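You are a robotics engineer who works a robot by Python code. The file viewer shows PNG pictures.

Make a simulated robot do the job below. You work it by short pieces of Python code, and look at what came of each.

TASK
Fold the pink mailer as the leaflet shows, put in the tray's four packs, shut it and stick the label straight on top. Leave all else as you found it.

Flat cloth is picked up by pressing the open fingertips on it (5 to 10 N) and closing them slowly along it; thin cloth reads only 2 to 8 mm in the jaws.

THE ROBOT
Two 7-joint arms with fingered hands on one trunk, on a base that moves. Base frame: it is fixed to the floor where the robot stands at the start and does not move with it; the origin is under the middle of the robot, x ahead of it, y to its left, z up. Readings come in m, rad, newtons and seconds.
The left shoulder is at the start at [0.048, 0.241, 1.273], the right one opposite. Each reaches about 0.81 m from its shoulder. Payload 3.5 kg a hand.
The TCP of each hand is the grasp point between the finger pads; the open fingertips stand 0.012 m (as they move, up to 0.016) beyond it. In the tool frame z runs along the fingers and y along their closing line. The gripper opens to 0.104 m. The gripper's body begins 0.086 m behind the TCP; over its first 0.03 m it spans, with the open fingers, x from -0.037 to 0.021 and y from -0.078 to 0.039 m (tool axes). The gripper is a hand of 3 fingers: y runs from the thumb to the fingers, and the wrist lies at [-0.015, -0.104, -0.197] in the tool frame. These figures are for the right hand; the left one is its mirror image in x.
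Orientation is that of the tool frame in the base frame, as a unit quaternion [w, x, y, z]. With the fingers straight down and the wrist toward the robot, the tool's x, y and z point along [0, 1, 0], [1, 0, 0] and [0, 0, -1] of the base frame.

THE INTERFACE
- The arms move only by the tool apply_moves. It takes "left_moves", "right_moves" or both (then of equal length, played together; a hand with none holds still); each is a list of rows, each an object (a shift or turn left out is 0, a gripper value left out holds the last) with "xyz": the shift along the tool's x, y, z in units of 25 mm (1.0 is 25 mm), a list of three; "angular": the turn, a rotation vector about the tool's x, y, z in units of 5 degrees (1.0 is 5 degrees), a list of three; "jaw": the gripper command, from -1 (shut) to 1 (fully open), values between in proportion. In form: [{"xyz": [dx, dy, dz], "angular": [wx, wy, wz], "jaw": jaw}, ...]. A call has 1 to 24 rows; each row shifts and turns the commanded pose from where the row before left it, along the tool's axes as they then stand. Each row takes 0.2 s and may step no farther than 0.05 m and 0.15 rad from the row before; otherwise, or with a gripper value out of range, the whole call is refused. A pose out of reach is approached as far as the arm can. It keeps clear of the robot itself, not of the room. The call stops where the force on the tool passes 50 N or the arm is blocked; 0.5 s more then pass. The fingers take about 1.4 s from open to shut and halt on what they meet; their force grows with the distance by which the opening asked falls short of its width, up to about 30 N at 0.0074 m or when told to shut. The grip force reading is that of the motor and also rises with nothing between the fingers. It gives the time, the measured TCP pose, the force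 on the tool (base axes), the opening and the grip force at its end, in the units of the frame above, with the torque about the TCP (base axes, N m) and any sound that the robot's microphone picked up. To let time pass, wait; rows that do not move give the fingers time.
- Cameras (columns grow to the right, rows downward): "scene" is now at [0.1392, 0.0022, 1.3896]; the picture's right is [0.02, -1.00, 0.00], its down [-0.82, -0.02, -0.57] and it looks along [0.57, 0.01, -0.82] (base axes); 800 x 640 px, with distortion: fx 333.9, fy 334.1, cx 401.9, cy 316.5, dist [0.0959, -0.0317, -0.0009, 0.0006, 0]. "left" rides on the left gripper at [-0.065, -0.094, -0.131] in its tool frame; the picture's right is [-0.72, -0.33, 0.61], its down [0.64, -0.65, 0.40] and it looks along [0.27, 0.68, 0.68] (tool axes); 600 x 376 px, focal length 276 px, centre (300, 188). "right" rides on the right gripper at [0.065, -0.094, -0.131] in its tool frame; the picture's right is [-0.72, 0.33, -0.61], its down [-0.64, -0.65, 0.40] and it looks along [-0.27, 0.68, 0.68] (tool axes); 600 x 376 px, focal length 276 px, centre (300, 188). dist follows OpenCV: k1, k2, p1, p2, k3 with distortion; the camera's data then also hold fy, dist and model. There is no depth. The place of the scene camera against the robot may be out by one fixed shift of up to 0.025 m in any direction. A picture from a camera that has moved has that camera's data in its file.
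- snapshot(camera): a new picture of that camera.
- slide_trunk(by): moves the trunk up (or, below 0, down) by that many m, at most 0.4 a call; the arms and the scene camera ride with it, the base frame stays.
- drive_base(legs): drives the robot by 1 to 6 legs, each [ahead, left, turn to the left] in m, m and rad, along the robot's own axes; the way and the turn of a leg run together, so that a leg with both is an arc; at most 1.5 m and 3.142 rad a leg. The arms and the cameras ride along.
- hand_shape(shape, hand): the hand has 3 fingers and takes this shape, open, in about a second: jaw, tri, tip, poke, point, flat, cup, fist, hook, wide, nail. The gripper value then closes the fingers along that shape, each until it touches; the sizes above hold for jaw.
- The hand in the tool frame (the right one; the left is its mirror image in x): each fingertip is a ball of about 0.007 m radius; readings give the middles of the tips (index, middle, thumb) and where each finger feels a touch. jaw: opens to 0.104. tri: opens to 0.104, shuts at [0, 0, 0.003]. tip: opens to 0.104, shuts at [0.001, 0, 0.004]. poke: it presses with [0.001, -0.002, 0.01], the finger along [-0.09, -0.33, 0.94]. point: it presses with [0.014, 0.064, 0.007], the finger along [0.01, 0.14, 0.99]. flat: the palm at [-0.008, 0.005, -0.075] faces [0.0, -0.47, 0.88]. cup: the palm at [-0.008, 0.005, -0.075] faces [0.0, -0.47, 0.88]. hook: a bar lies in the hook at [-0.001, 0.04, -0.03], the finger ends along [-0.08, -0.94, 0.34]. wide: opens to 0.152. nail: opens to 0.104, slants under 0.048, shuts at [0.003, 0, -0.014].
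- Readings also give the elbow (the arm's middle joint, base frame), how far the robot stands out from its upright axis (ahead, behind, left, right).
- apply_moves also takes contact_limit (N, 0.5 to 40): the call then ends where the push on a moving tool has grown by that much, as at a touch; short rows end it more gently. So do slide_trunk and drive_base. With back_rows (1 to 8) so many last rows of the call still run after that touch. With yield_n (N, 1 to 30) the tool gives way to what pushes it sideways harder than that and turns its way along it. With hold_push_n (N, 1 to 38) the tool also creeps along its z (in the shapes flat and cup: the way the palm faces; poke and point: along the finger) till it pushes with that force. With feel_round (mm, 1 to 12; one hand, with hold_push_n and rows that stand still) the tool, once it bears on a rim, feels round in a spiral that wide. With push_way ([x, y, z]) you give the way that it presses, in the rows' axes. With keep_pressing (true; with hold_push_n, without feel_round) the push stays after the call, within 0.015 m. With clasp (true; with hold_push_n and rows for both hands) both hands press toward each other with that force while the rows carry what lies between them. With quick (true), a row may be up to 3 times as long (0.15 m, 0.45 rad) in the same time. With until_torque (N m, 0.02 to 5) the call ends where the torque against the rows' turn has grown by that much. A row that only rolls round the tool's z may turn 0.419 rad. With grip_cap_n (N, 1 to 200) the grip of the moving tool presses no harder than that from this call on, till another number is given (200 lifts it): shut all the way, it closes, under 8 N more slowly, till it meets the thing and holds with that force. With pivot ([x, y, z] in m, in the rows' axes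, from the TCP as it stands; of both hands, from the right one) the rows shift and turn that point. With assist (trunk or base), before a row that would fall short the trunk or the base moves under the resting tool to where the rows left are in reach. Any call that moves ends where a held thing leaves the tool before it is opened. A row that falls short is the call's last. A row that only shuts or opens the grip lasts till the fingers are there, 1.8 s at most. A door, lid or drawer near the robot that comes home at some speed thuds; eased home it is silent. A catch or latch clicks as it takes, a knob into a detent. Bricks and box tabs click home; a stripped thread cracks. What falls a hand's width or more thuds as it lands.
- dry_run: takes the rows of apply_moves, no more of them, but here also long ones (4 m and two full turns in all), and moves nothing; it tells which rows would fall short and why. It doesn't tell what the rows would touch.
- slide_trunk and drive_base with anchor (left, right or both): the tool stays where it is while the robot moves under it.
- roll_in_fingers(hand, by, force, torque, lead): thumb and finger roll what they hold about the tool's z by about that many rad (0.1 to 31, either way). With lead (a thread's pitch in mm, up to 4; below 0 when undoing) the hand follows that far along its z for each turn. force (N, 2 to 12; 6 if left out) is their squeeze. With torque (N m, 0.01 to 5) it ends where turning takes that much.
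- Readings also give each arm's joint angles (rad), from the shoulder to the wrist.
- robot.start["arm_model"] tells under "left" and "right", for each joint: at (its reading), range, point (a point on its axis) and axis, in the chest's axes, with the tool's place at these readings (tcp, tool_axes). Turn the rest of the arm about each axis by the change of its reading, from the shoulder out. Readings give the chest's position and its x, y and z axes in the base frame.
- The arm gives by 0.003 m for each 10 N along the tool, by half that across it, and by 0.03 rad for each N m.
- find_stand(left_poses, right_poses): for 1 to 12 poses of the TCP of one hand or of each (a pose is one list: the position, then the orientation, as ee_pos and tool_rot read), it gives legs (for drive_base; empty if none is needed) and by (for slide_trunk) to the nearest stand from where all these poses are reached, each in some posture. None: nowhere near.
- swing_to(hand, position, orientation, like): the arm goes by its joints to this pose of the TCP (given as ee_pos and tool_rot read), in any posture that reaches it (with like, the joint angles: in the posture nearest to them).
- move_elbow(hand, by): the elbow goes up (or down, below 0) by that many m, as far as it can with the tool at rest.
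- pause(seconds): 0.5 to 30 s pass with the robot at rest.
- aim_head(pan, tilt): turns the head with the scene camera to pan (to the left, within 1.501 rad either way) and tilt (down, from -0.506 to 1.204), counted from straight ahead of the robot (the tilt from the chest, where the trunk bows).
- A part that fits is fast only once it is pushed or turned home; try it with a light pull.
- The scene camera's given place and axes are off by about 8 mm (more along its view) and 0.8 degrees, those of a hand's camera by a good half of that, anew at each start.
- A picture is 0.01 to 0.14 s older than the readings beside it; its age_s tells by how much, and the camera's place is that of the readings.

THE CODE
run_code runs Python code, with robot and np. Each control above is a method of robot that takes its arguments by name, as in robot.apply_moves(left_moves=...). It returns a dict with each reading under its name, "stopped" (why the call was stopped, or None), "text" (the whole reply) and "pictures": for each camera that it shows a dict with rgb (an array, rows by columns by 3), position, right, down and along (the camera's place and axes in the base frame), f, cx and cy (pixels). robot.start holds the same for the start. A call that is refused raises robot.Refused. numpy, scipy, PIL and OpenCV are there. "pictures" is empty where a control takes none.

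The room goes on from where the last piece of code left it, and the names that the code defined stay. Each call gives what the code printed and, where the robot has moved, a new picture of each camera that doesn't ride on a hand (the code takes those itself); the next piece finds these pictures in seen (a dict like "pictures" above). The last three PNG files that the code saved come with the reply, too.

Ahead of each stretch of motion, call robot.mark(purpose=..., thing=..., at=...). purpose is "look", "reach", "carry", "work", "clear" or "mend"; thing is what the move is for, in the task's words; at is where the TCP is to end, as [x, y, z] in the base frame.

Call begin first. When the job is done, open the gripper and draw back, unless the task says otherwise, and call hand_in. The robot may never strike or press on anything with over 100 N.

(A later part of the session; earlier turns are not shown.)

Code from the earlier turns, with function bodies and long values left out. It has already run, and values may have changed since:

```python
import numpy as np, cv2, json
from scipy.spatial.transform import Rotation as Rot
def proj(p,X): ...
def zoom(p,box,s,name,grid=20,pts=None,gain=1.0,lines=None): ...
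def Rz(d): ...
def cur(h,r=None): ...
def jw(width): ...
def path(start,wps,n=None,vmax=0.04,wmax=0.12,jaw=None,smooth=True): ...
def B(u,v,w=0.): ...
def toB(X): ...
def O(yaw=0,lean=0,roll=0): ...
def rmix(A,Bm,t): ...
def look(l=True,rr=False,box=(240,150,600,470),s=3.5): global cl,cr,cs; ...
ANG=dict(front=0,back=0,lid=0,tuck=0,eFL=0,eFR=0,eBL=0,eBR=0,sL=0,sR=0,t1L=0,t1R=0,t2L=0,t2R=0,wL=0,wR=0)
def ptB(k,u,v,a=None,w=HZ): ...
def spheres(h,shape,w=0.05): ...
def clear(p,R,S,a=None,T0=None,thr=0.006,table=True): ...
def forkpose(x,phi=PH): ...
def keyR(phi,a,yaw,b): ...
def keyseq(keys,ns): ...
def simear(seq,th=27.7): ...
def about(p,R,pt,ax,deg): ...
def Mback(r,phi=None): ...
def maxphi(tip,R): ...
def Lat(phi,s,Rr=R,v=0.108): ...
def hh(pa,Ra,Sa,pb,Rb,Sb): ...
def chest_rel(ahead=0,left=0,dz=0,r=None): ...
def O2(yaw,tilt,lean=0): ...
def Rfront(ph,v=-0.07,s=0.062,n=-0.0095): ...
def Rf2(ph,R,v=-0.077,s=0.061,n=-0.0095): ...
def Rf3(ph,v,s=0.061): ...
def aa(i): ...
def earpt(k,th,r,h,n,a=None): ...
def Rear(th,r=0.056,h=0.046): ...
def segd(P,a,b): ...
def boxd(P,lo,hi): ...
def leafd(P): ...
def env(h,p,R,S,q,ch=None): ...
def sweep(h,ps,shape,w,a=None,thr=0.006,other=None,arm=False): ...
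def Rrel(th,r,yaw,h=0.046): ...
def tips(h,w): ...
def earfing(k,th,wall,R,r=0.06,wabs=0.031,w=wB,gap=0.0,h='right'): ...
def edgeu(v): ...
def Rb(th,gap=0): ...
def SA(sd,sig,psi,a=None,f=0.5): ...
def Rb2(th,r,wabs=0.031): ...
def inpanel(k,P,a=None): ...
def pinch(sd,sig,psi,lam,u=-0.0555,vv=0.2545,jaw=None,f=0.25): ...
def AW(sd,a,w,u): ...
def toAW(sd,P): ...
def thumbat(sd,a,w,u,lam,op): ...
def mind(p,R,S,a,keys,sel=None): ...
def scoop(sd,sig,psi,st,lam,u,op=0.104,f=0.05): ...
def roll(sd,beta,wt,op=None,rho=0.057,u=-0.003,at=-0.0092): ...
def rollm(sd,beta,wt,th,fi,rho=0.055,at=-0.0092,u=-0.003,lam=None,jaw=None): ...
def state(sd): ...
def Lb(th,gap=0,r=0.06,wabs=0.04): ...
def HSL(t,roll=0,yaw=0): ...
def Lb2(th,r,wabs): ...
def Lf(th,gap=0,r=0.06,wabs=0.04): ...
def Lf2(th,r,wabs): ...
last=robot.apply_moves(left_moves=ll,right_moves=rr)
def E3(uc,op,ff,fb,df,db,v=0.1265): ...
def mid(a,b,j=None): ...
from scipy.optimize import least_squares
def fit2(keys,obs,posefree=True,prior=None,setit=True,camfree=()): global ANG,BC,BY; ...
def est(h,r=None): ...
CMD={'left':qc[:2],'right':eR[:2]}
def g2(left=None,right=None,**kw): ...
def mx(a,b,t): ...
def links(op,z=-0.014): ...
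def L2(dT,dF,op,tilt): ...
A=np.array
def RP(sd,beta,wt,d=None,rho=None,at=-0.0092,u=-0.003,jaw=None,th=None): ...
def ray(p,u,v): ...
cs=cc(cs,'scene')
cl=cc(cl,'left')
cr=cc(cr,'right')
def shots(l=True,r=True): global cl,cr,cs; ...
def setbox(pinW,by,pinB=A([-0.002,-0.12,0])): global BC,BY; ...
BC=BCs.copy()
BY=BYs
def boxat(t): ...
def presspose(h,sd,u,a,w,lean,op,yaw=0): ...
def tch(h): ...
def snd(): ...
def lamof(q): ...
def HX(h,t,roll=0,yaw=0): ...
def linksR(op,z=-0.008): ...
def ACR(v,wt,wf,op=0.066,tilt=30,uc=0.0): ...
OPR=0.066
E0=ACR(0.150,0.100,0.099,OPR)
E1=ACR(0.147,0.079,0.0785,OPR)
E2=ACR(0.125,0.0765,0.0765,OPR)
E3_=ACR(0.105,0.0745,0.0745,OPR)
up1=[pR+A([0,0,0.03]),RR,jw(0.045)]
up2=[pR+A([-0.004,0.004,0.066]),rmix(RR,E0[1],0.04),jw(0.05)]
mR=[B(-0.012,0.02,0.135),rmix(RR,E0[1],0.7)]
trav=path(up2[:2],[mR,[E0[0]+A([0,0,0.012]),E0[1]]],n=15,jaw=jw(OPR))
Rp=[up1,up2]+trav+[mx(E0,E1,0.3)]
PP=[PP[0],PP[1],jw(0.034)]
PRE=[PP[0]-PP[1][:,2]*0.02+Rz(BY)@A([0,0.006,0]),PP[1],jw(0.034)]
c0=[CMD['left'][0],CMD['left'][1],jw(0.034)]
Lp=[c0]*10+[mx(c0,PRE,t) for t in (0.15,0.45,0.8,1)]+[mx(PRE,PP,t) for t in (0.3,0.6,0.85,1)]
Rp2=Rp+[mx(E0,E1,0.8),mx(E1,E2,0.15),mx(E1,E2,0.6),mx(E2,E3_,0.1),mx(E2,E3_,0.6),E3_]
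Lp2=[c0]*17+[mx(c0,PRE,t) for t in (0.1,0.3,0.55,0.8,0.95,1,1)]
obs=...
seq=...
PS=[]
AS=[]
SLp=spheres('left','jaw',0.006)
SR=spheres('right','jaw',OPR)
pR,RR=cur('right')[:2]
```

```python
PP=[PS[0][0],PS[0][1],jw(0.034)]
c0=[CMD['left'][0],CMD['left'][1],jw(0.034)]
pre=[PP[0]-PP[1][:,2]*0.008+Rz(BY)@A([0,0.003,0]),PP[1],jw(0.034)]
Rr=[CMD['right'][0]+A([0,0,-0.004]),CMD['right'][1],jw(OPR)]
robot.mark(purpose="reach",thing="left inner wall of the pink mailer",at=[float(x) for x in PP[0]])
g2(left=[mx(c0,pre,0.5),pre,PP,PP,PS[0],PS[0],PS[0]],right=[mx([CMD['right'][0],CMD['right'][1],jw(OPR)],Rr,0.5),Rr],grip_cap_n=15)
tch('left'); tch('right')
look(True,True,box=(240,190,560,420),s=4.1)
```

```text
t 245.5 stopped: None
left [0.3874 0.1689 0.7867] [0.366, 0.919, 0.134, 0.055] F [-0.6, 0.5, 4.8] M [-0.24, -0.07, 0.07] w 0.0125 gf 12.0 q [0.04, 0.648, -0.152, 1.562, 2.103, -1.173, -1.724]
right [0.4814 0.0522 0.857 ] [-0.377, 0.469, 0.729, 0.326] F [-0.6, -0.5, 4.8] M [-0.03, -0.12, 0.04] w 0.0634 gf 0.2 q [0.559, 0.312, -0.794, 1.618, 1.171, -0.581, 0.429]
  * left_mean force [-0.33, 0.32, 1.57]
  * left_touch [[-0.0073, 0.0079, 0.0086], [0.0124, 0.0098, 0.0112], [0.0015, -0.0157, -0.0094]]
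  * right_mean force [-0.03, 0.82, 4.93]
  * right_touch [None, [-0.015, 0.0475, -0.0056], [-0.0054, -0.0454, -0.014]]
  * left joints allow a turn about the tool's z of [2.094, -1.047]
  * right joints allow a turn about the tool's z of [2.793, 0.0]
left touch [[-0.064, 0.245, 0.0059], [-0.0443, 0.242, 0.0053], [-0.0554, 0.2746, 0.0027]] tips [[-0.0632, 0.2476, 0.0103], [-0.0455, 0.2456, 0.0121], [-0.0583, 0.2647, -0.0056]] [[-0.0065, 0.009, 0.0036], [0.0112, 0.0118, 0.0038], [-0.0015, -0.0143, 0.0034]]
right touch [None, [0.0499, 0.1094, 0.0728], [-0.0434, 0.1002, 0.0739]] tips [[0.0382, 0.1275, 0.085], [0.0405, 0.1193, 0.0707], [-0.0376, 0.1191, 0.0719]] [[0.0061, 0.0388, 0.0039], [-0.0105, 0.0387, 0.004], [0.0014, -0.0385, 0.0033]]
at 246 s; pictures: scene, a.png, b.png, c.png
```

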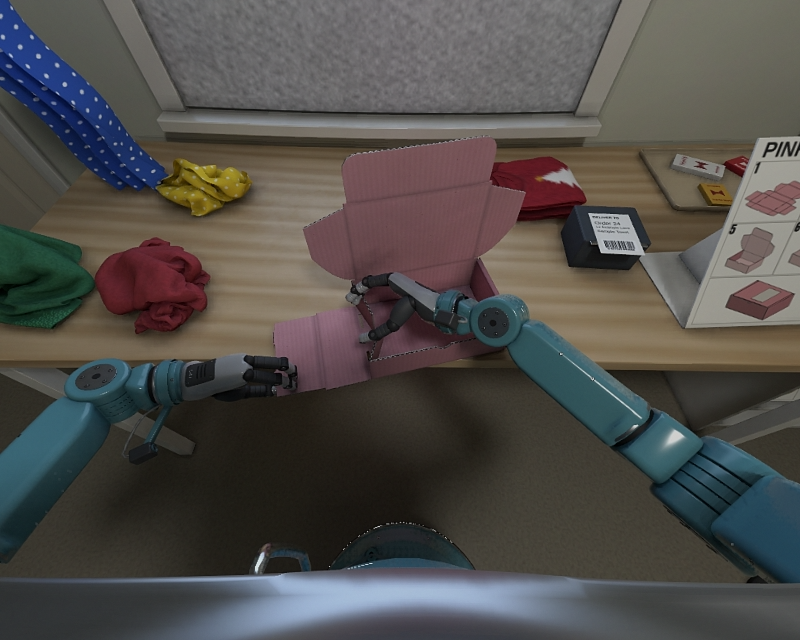

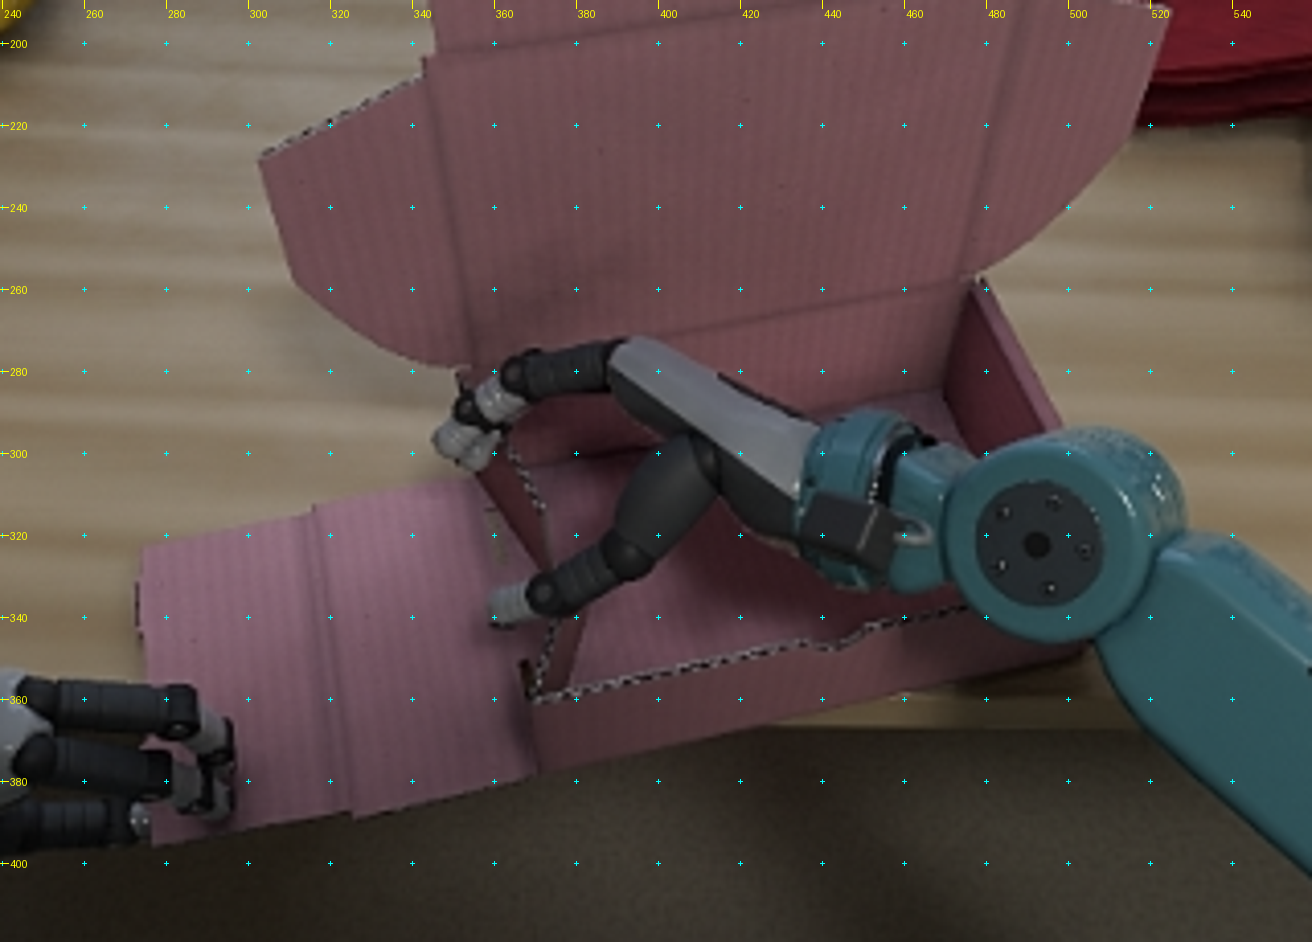

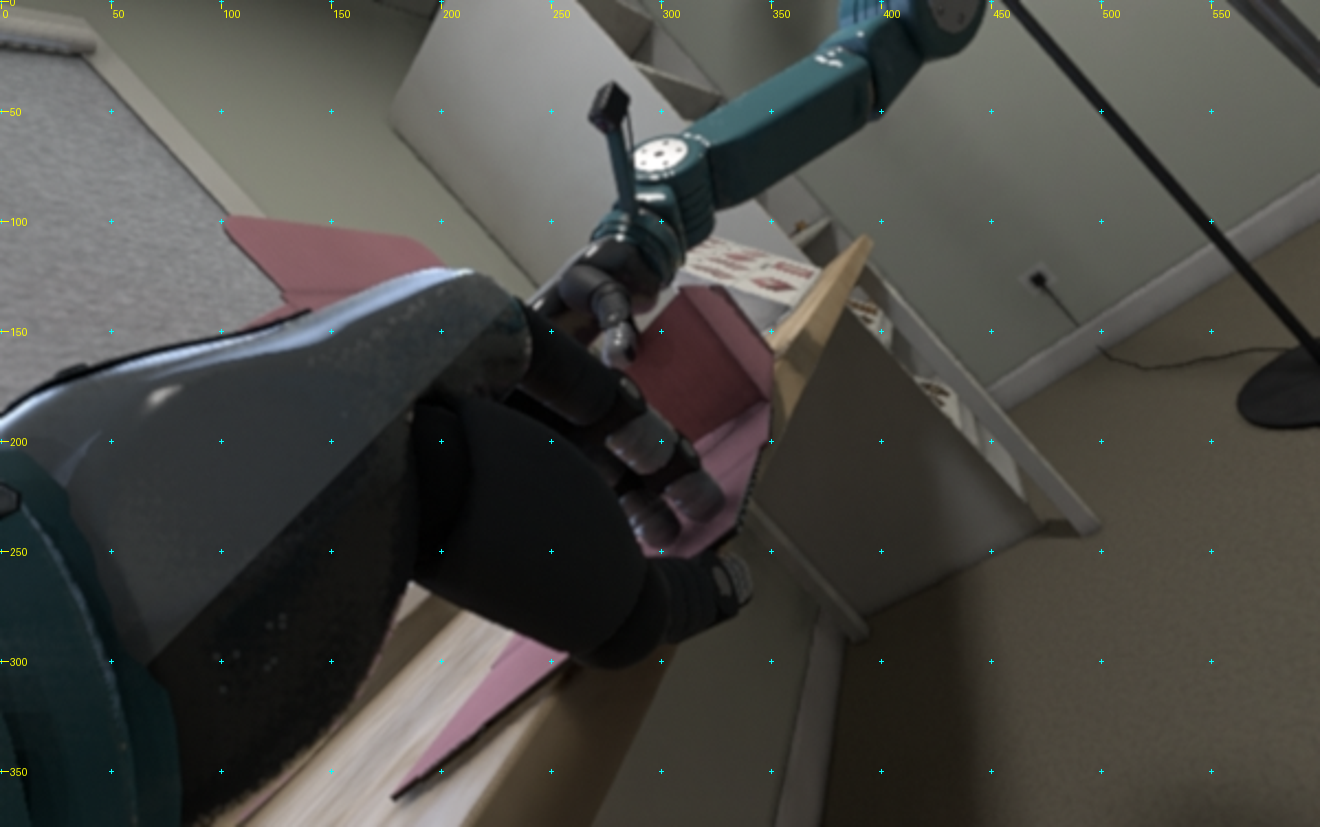

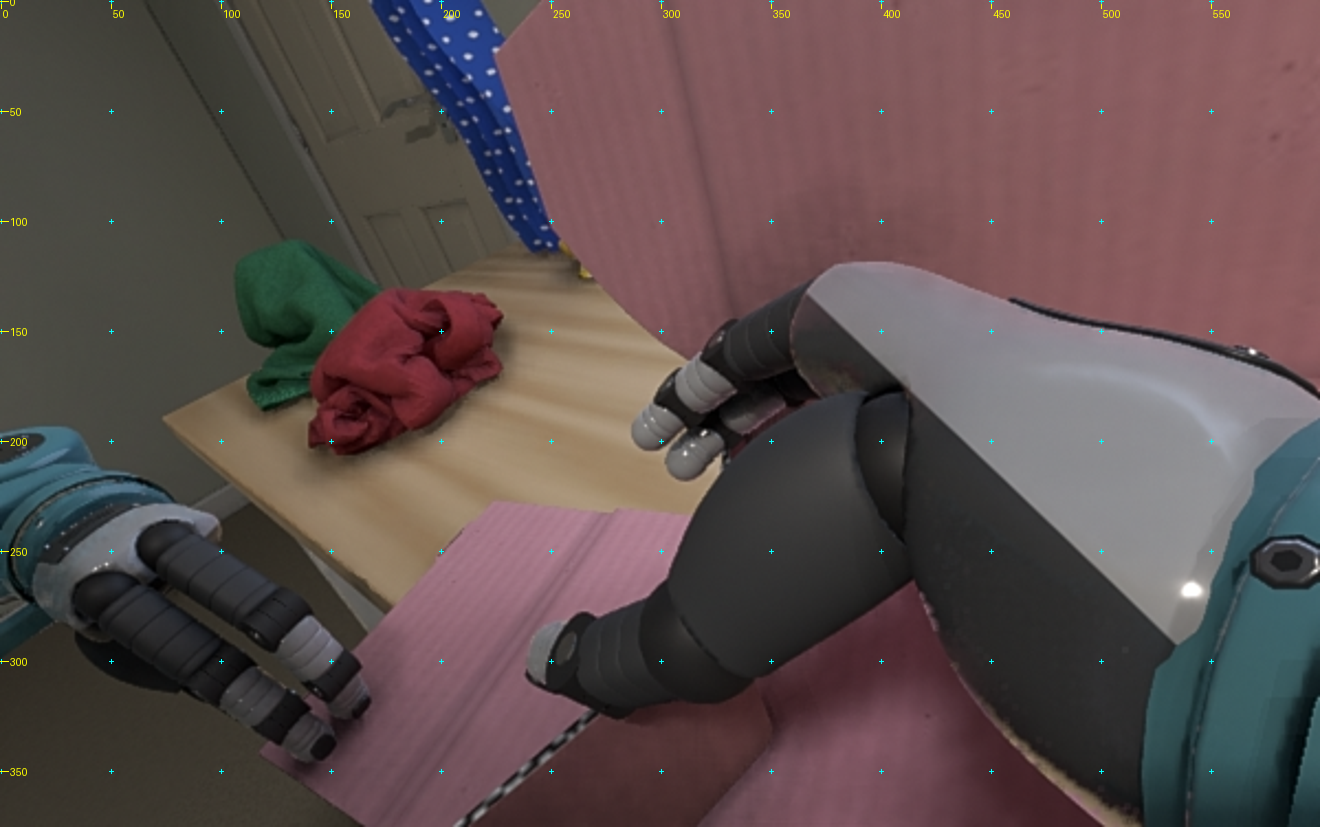

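```python
robot.mark(purpose="work",thing="left side wall of the pink mailer",at=[float(x) for x in PS[16][0]])
g2(left=PS[1:17],grip_cap_n=15)
tch('left'); tch('right')
look(True,True,box=(240,190,560,420),s=4.1)
```

```text
t 249.3 stopped: None
left [0.4194 0.0535 0.8901] [0.007, 0.989, 0.148, 0.005] F [5.4, 1.1, -11.5] M [-0.04, -0.07, 0.1] w 0.0 gf 14.6 q [0.75, 0.592, -0.735, 2.089, 1.115, -1.386, -0.283]
  * left_touch [[-0.0124, -0.0032, 0.0044], None, [-0.0002, -0.0066, 0.0029]]
  * right_touch [None, [-0.0178, 0.0501, -0.0474], [-0.0034, -0.043, -0.0457]]
  * left joints allow a turn about the tool's z of [3.142, -1.396]
left touch [[-0.0708, 0.1399, 0.1056], None, [-0.0587, 0.1435, 0.1071]] tips [[-0.0696, 0.1363, 0.107], [-0.0475, 0.1362, 0.1089], [-0.0591, 0.1478, 0.107]] [[-0.0112, 0.0005, 0.003], [0.0109, 0.0009, 0.0013], [-0.0006, -0.0109, 0.0029]]
right touch [None, [0.0516, 0.0723, 0.0932], [-0.0425, 0.0752, 0.0945]] tips [[0.0386, 0.1282, 0.0862], [0.0408, 0.1198, 0.0714], [-0.042, 0.1191, 0.0723]] [[0.0063, 0.04, 0.0042], [-0.0109, 0.04, 0.0045], [-0.0001, -0.0421, 0.0034]]
at 249 s; pictures: scene, a.png, b.png, c.png
```

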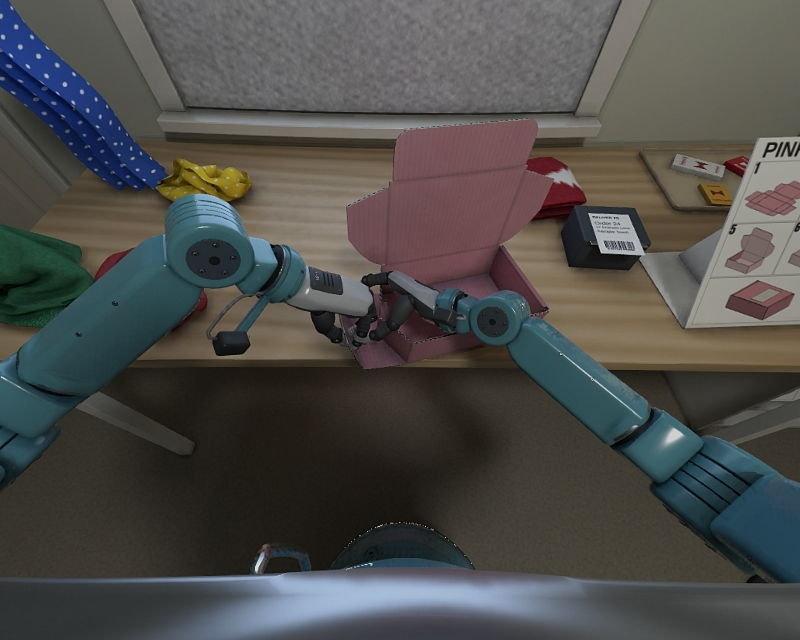

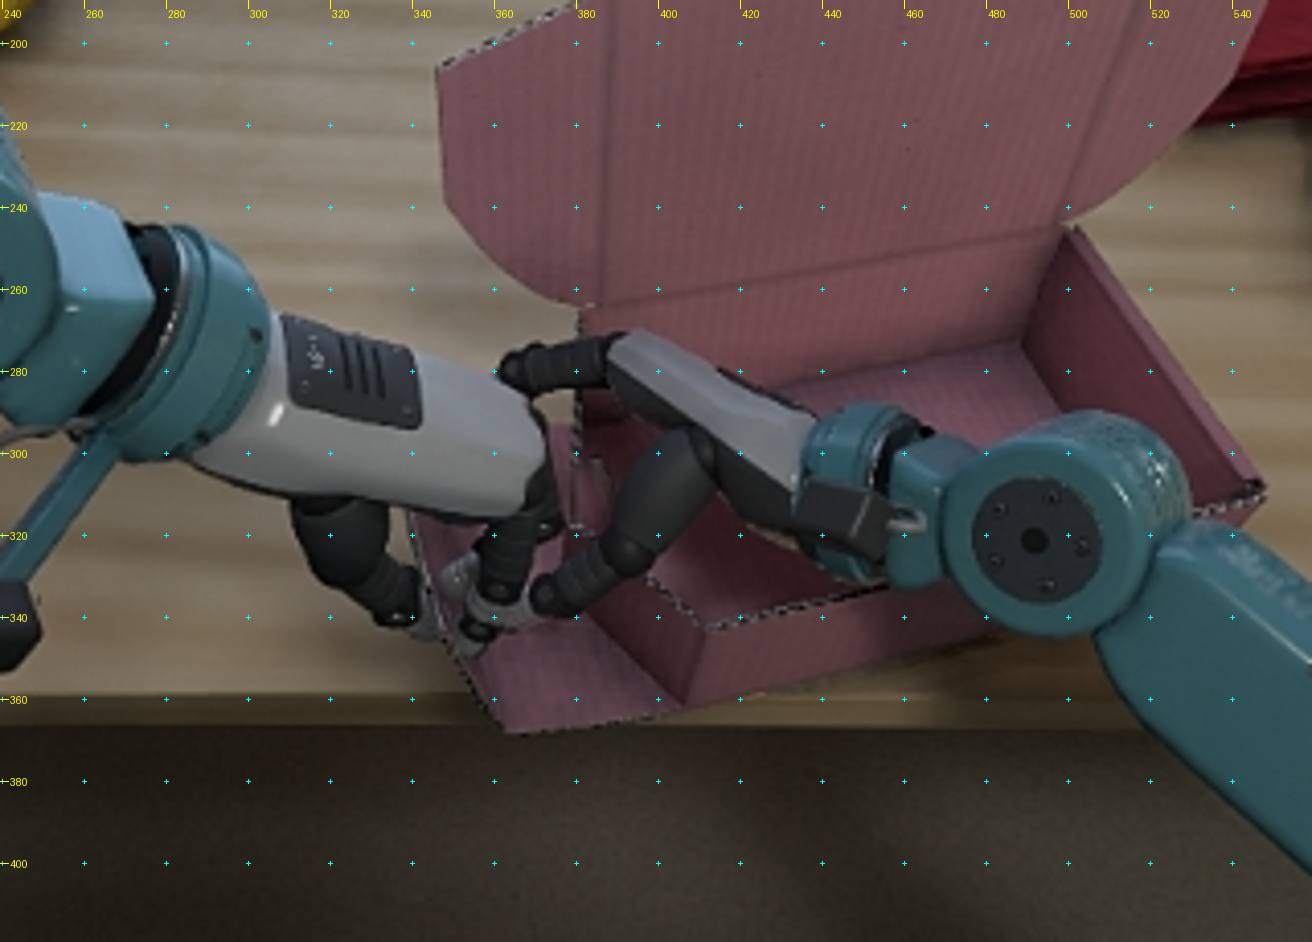

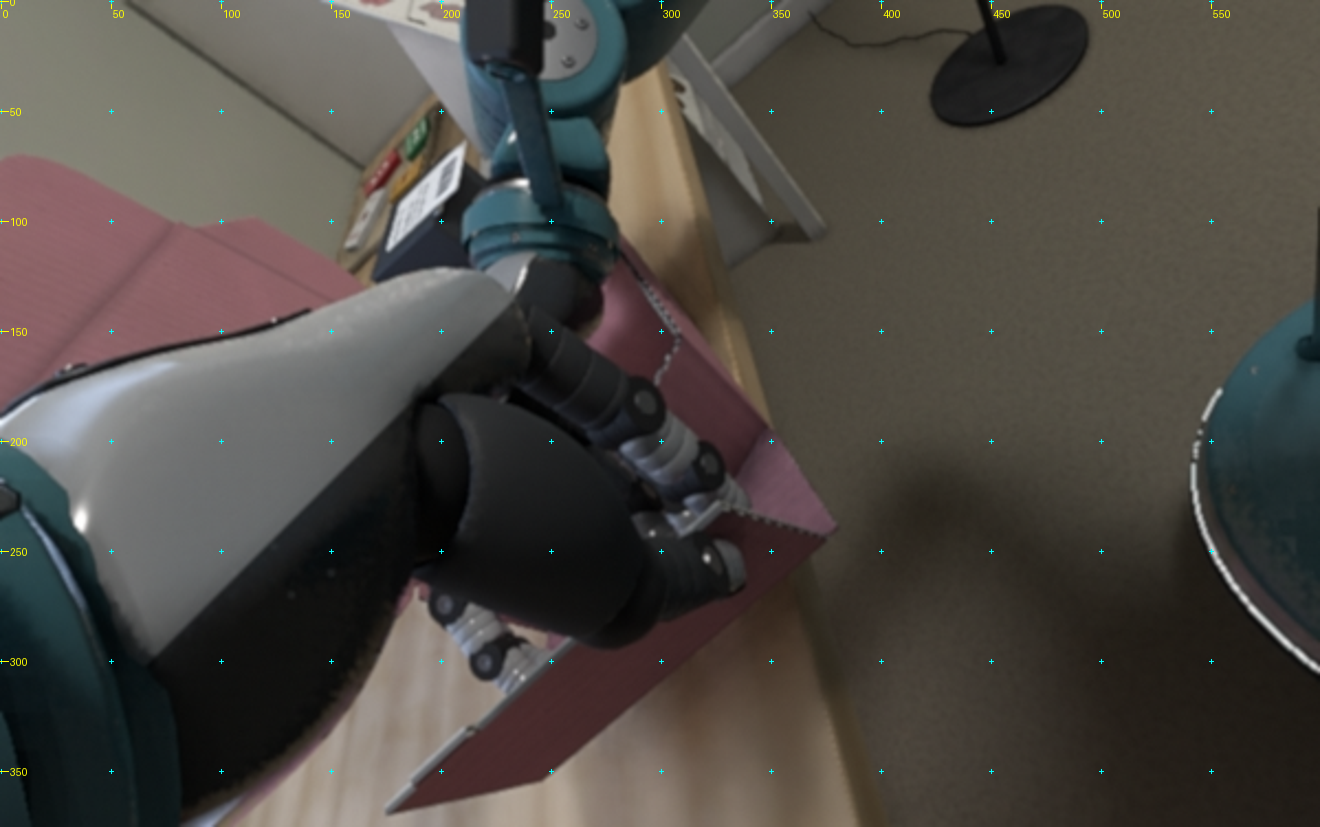

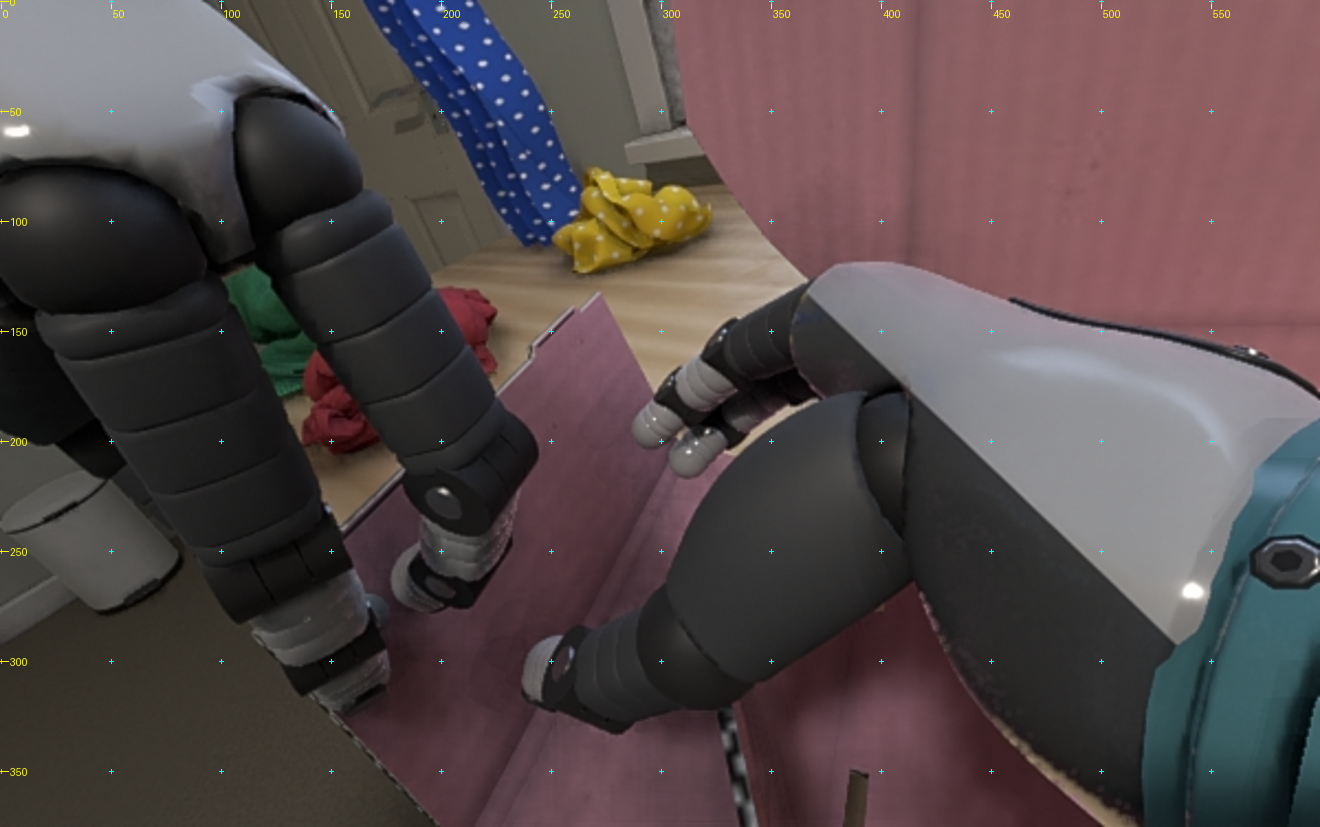

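```python
def fit6(keys,obs,prior=None,x6=None):
    def pose(x):
        n=len(keys); return A(x[n:n+3]),Rot.from_euler('ZYX',x[n+3:n+6],degrees=True).as_matrix()
    def f(x):
        a=dict(ANG); a.update(zip(keys,x)); c,R=pose(x); out=[]
        for o in obs:
            cam,k,u,v,px,py=o[:6]
            out+=list(np.ravel(proj(cam,c+R@ptB(k,u,v,a,0.0015)))[:2]-[px,py])
        if prior:
            for k,(m,s) in prior.items(): out.append((a[k]-m)/s)
        return A(out)
    x0=[ANG[k] for k in keys]+(list(x6) if x6 is not None else [BC[0],BC[1],0.78,BY,0,0])
    s=least_squares(f,x0,x_scale=[10]*len(keys)+[.01]*3+[1]*3)
    print({k:round(float(v),1) for k,v in zip(keys,s.x)},s.x[len(keys):].round(4),'res',f(s.x).round(1))
    a=dict(ANG); a.update(zip(keys,map(float,s.x)))
    return a,*pose(s.x)
zoom(cs,(330,230,560,385),5.8,'a.png',grid=10,gain=1.7)
zoom(cl,(270,110,410,270),6,'b.png',grid=10,gain=2.2)
ANG.update(sL=20,t1L=5,t2L=70,eFL=72,eBL=72)
obs=[(cs,'front',-0.1525,0.1193,412,342.5),(cs,'floor',-0.08,0.121,407,362),(cs,'sL',-0.08,0.1955,368,368.5),(cs,'sR',-0.08,-0.1955,548,309),(cs,'back',0.1505,-0.1193,501,245),(cs,'floor',0.0772,-0.1145,489,273),(cs,'back',0.1505,0.1193,381,264.5),
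(cl,'t2L',0.0737,0.273,176,369),(cl,'t2L',0.077,0.2025,247,354),(cl,'t2L',-0.077,0.2025,376,243),(cl,'sL',-0.08,0.1955,381,239),(cl,'floor',-0.08,0.121,349,195),(cl,'front',-0.1525,0.1193,309,152),(cr,'t2L',0.0737,0.273,272,133),(cs,'eBL',0.134,0.194,380,318)]
a6,c6,R6=fit6(['sL','t1L','t2L','front','back','eBL'],obs,prior={'t1L':(5,10)})
for u,v in ((-0.08,0.123),(0.08,0.123),(-0.08,-0.123),(0.08,-0.123)): print((c6+R6@A([u,v,0])).round(4))
print(last['right_ft_force'],last['left_ft_force'])
```

```text
{'sL': 16.8, 't1L': 27.4, 't2L': 33.7, 'front': 85.5, 'back': 96.3, 'eBL': 70.9} [ 0.544  -0.1127  0.7907 21.061  -0.6236  3.7249] res [ 1.4  0.9 -0.1  1.7 -2.3  0.6  0.7 -2.2  1.5  1.6 -1.2 -2.   2.1  5.9 -1.  -0.1 -1.9  1.4  1.3  0.3 -1.4 -1.   1.7 -0.1 -0.4  0.7  0.1  2.   0.4
 -6.   2.2]
[ 0.4251 -0.0269  0.7978]
[0.5744 0.0306 0.7996]
[ 0.5135 -0.2559  0.7818]
[ 0.6628 -0.1984  0.7836]
[-5.6, -0.6, 16.1] [5.4, 1.1, -11.5]
at 249 s; pictures: a.png, b.png
```

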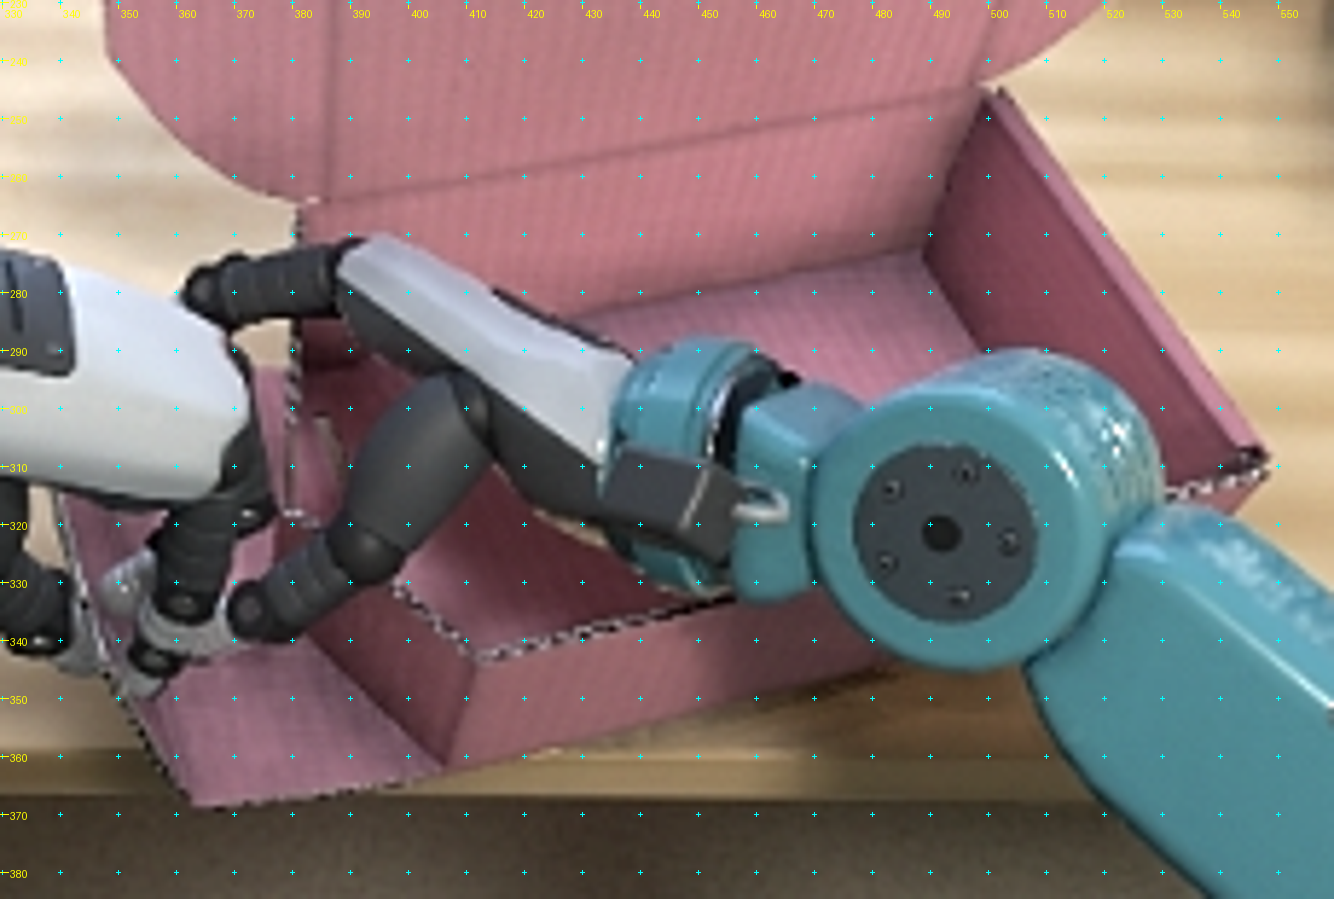

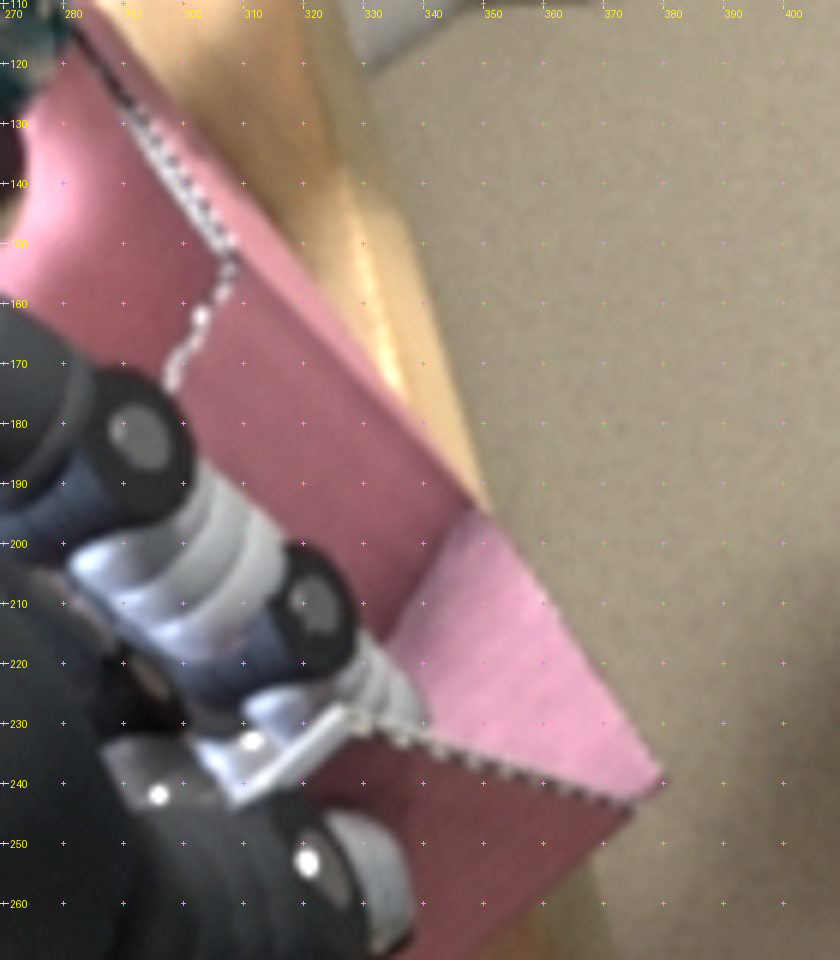

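```python
ANG.update(sL=17,t1L=10,t2L=51,eFL=69,eBL=70,front=85.5,back=86)
BC=A([0.544,-0.1127,0.78]); BY=20.5
pL,RL=cur('left')[:2]
tL=[pL+A([0,0,-0.0235])+Rz(BY)@A([0,0.006,0]),rmix(RL,O(-90,4),0.7),-1]
c0=[CMD['left'][0],CMD['left'][1],-1]
OPR=0.066
H0=ACR(0.142,0.091,0.091,OPR,tilt=26)
r0_=[CMD['right'][0],CMD['right'][1],jw(OPR)]
rm=[cur('right')[0]+A([0,0,0.003]),cur('right')[1],jw(OPR)]
Lp=[mx(c0,tL,t) for t in (0.15,0.4,0.65,0.85,1)]
Rp=[mx(r0_,rm,t) for t in (0.3,0.6,0.9,1)]+[mx(rm,H0,t) for t in (0.15,0.45,0.8,1)]
print(np.round(toAW('L',tL[0]),4),toAW('L',pinch('L',17,61,4)[0][0]))
SR=spheres('right','jaw',OPR)
for q in Rp[3:]: print(toB(q[0]).round(3),clear(q[0],q[1],SR,ANG,thr=0.012),hh(tL[0],tL[1],SLp,q[0],q[1],SR))
g2(left=Lp,right=Rp,dry=True)
g2(right=Rp+[ACR(0.142,0.078,0.078,OPR,tilt=26),ACR(0.105,0.068,0.068,OPR,tilt=26)],dry=True)
```

```text
[-0.0823  0.0866 -0.0585] [-0.0868  0.0812 -0.0555]
[-0.002  0.177  0.082]  m1-t0 4
[-0.002  0.173  0.083]  m1-t0 6
[-0.002  0.166  0.087]  m2-t0 10
[-0.002  0.157  0.09 ]  m3-t0 15
[-0.002  0.152  0.092] eFL:t1_[12] m3-t0 19
every row is in reach
left fingertips at the last pose, as now bent (base frame): [[0.407, 0.053, 0.863], [0.427, 0.061, 0.865], [0.412, 0.068, 0.862]]
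right fingertips at the last pose, as now bent (base frame): [[0.522, 0.05, 0.883], [0.527, 0.044, 0.867], [0.45, 0.014, 0.868]]
every row is in reach
right fingertips at the last pose, as now bent (base frame): [[0.535, 0.016, 0.86], [0.54, 0.009, 0.844], [0.463, -0.02, 0.845]]
at 249 s; pictures: scene
```

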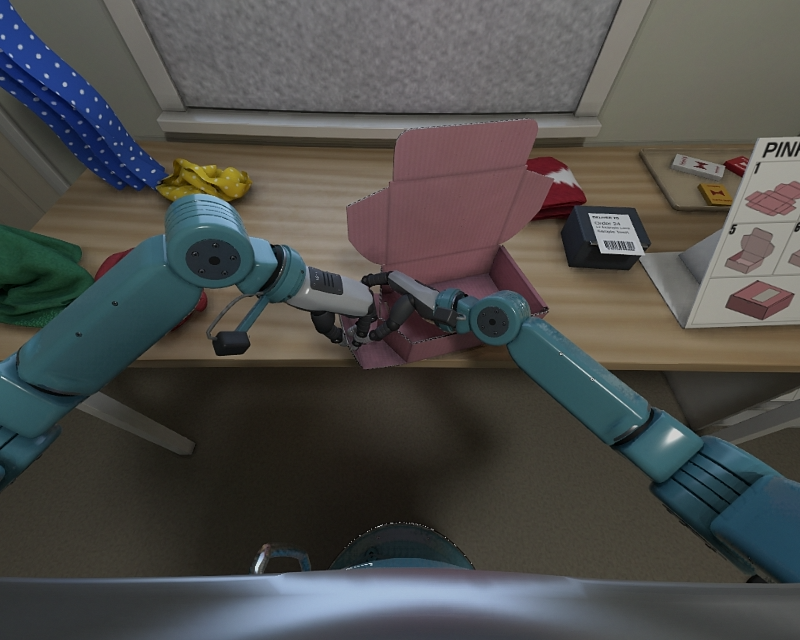

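```python
Rp=[mx(r0_,rm,0.4),mx(r0_,rm,0.8),mx(rm,H0,0.15),mx(rm,H0,0.45),mx(rm,H0,0.8),H0]
Lp=[mx(c0,tL,t) for t in (0.2,0.45,0.7,0.9,1,1)]
robot.mark(purpose="mend",thing="left side wall of the pink mailer",at=[float(x) for x in tL[0]])
g2(left=Lp,right=Rp)
tch('left'); tch('right')
look(True,True,box=(300,200,570,400),s=4.9)
```

```text
t 251.7 stopped: None
left [0.4162 0.0563 0.8652] [0.028, 0.985, 0.169, 0.007] F [-0.2, -0.3, -0.1] M [-0.05, 0.0, 0.03] w 0.0003 gf 10.8 q [0.654, 0.627, -0.723, 2.098, 1.07, -1.285, -0.298]
right [0.4881 0.0275 0.8737] [-0.413, 0.435, 0.728, 0.332] F [0.1, -0.9, 0.1] M [-0.02, 0.0, 0.02] w 0.0674 gf 0.0 q [0.602, 0.365, -0.763, 1.571, 1.496, -0.634, 0.208]
  * left_touch [[-0.0065, -0.0029, 0.0045], [0.0099, -0.0038, 0.0036], [0.0004, -0.0081, 0.0013]]
  * left joints allow a turn about the tool's z of [3.316, -1.745]
  * right joints allow a turn about the tool's z of [2.618, -1.222]
left touch [[-0.067, 0.2058, 0.0805], [-0.0505, 0.2065, 0.0814], [-0.06, 0.2111, 0.0834]] tips [[-0.0675, 0.202, 0.0816], [-0.0508, 0.2012, 0.0846], [-0.0599, 0.214, 0.0815]] [[-0.007, 0.001, 0.0036], [0.0097, 0.0016, 0.0007], [0.0004, -0.0112, 0.0031]]
right touch [] tips [[0.0355, 0.1597, 0.1024], [0.0386, 0.1524, 0.0874], [-0.0444, 0.1511, 0.0874]] [[0.0063, 0.04, 0.0042], [-0.0107, 0.0408, 0.0042], [0.0001, -0.0415, 0.0028]]
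at 252 s; pictures: scene, a.png, b.png, c.png
```

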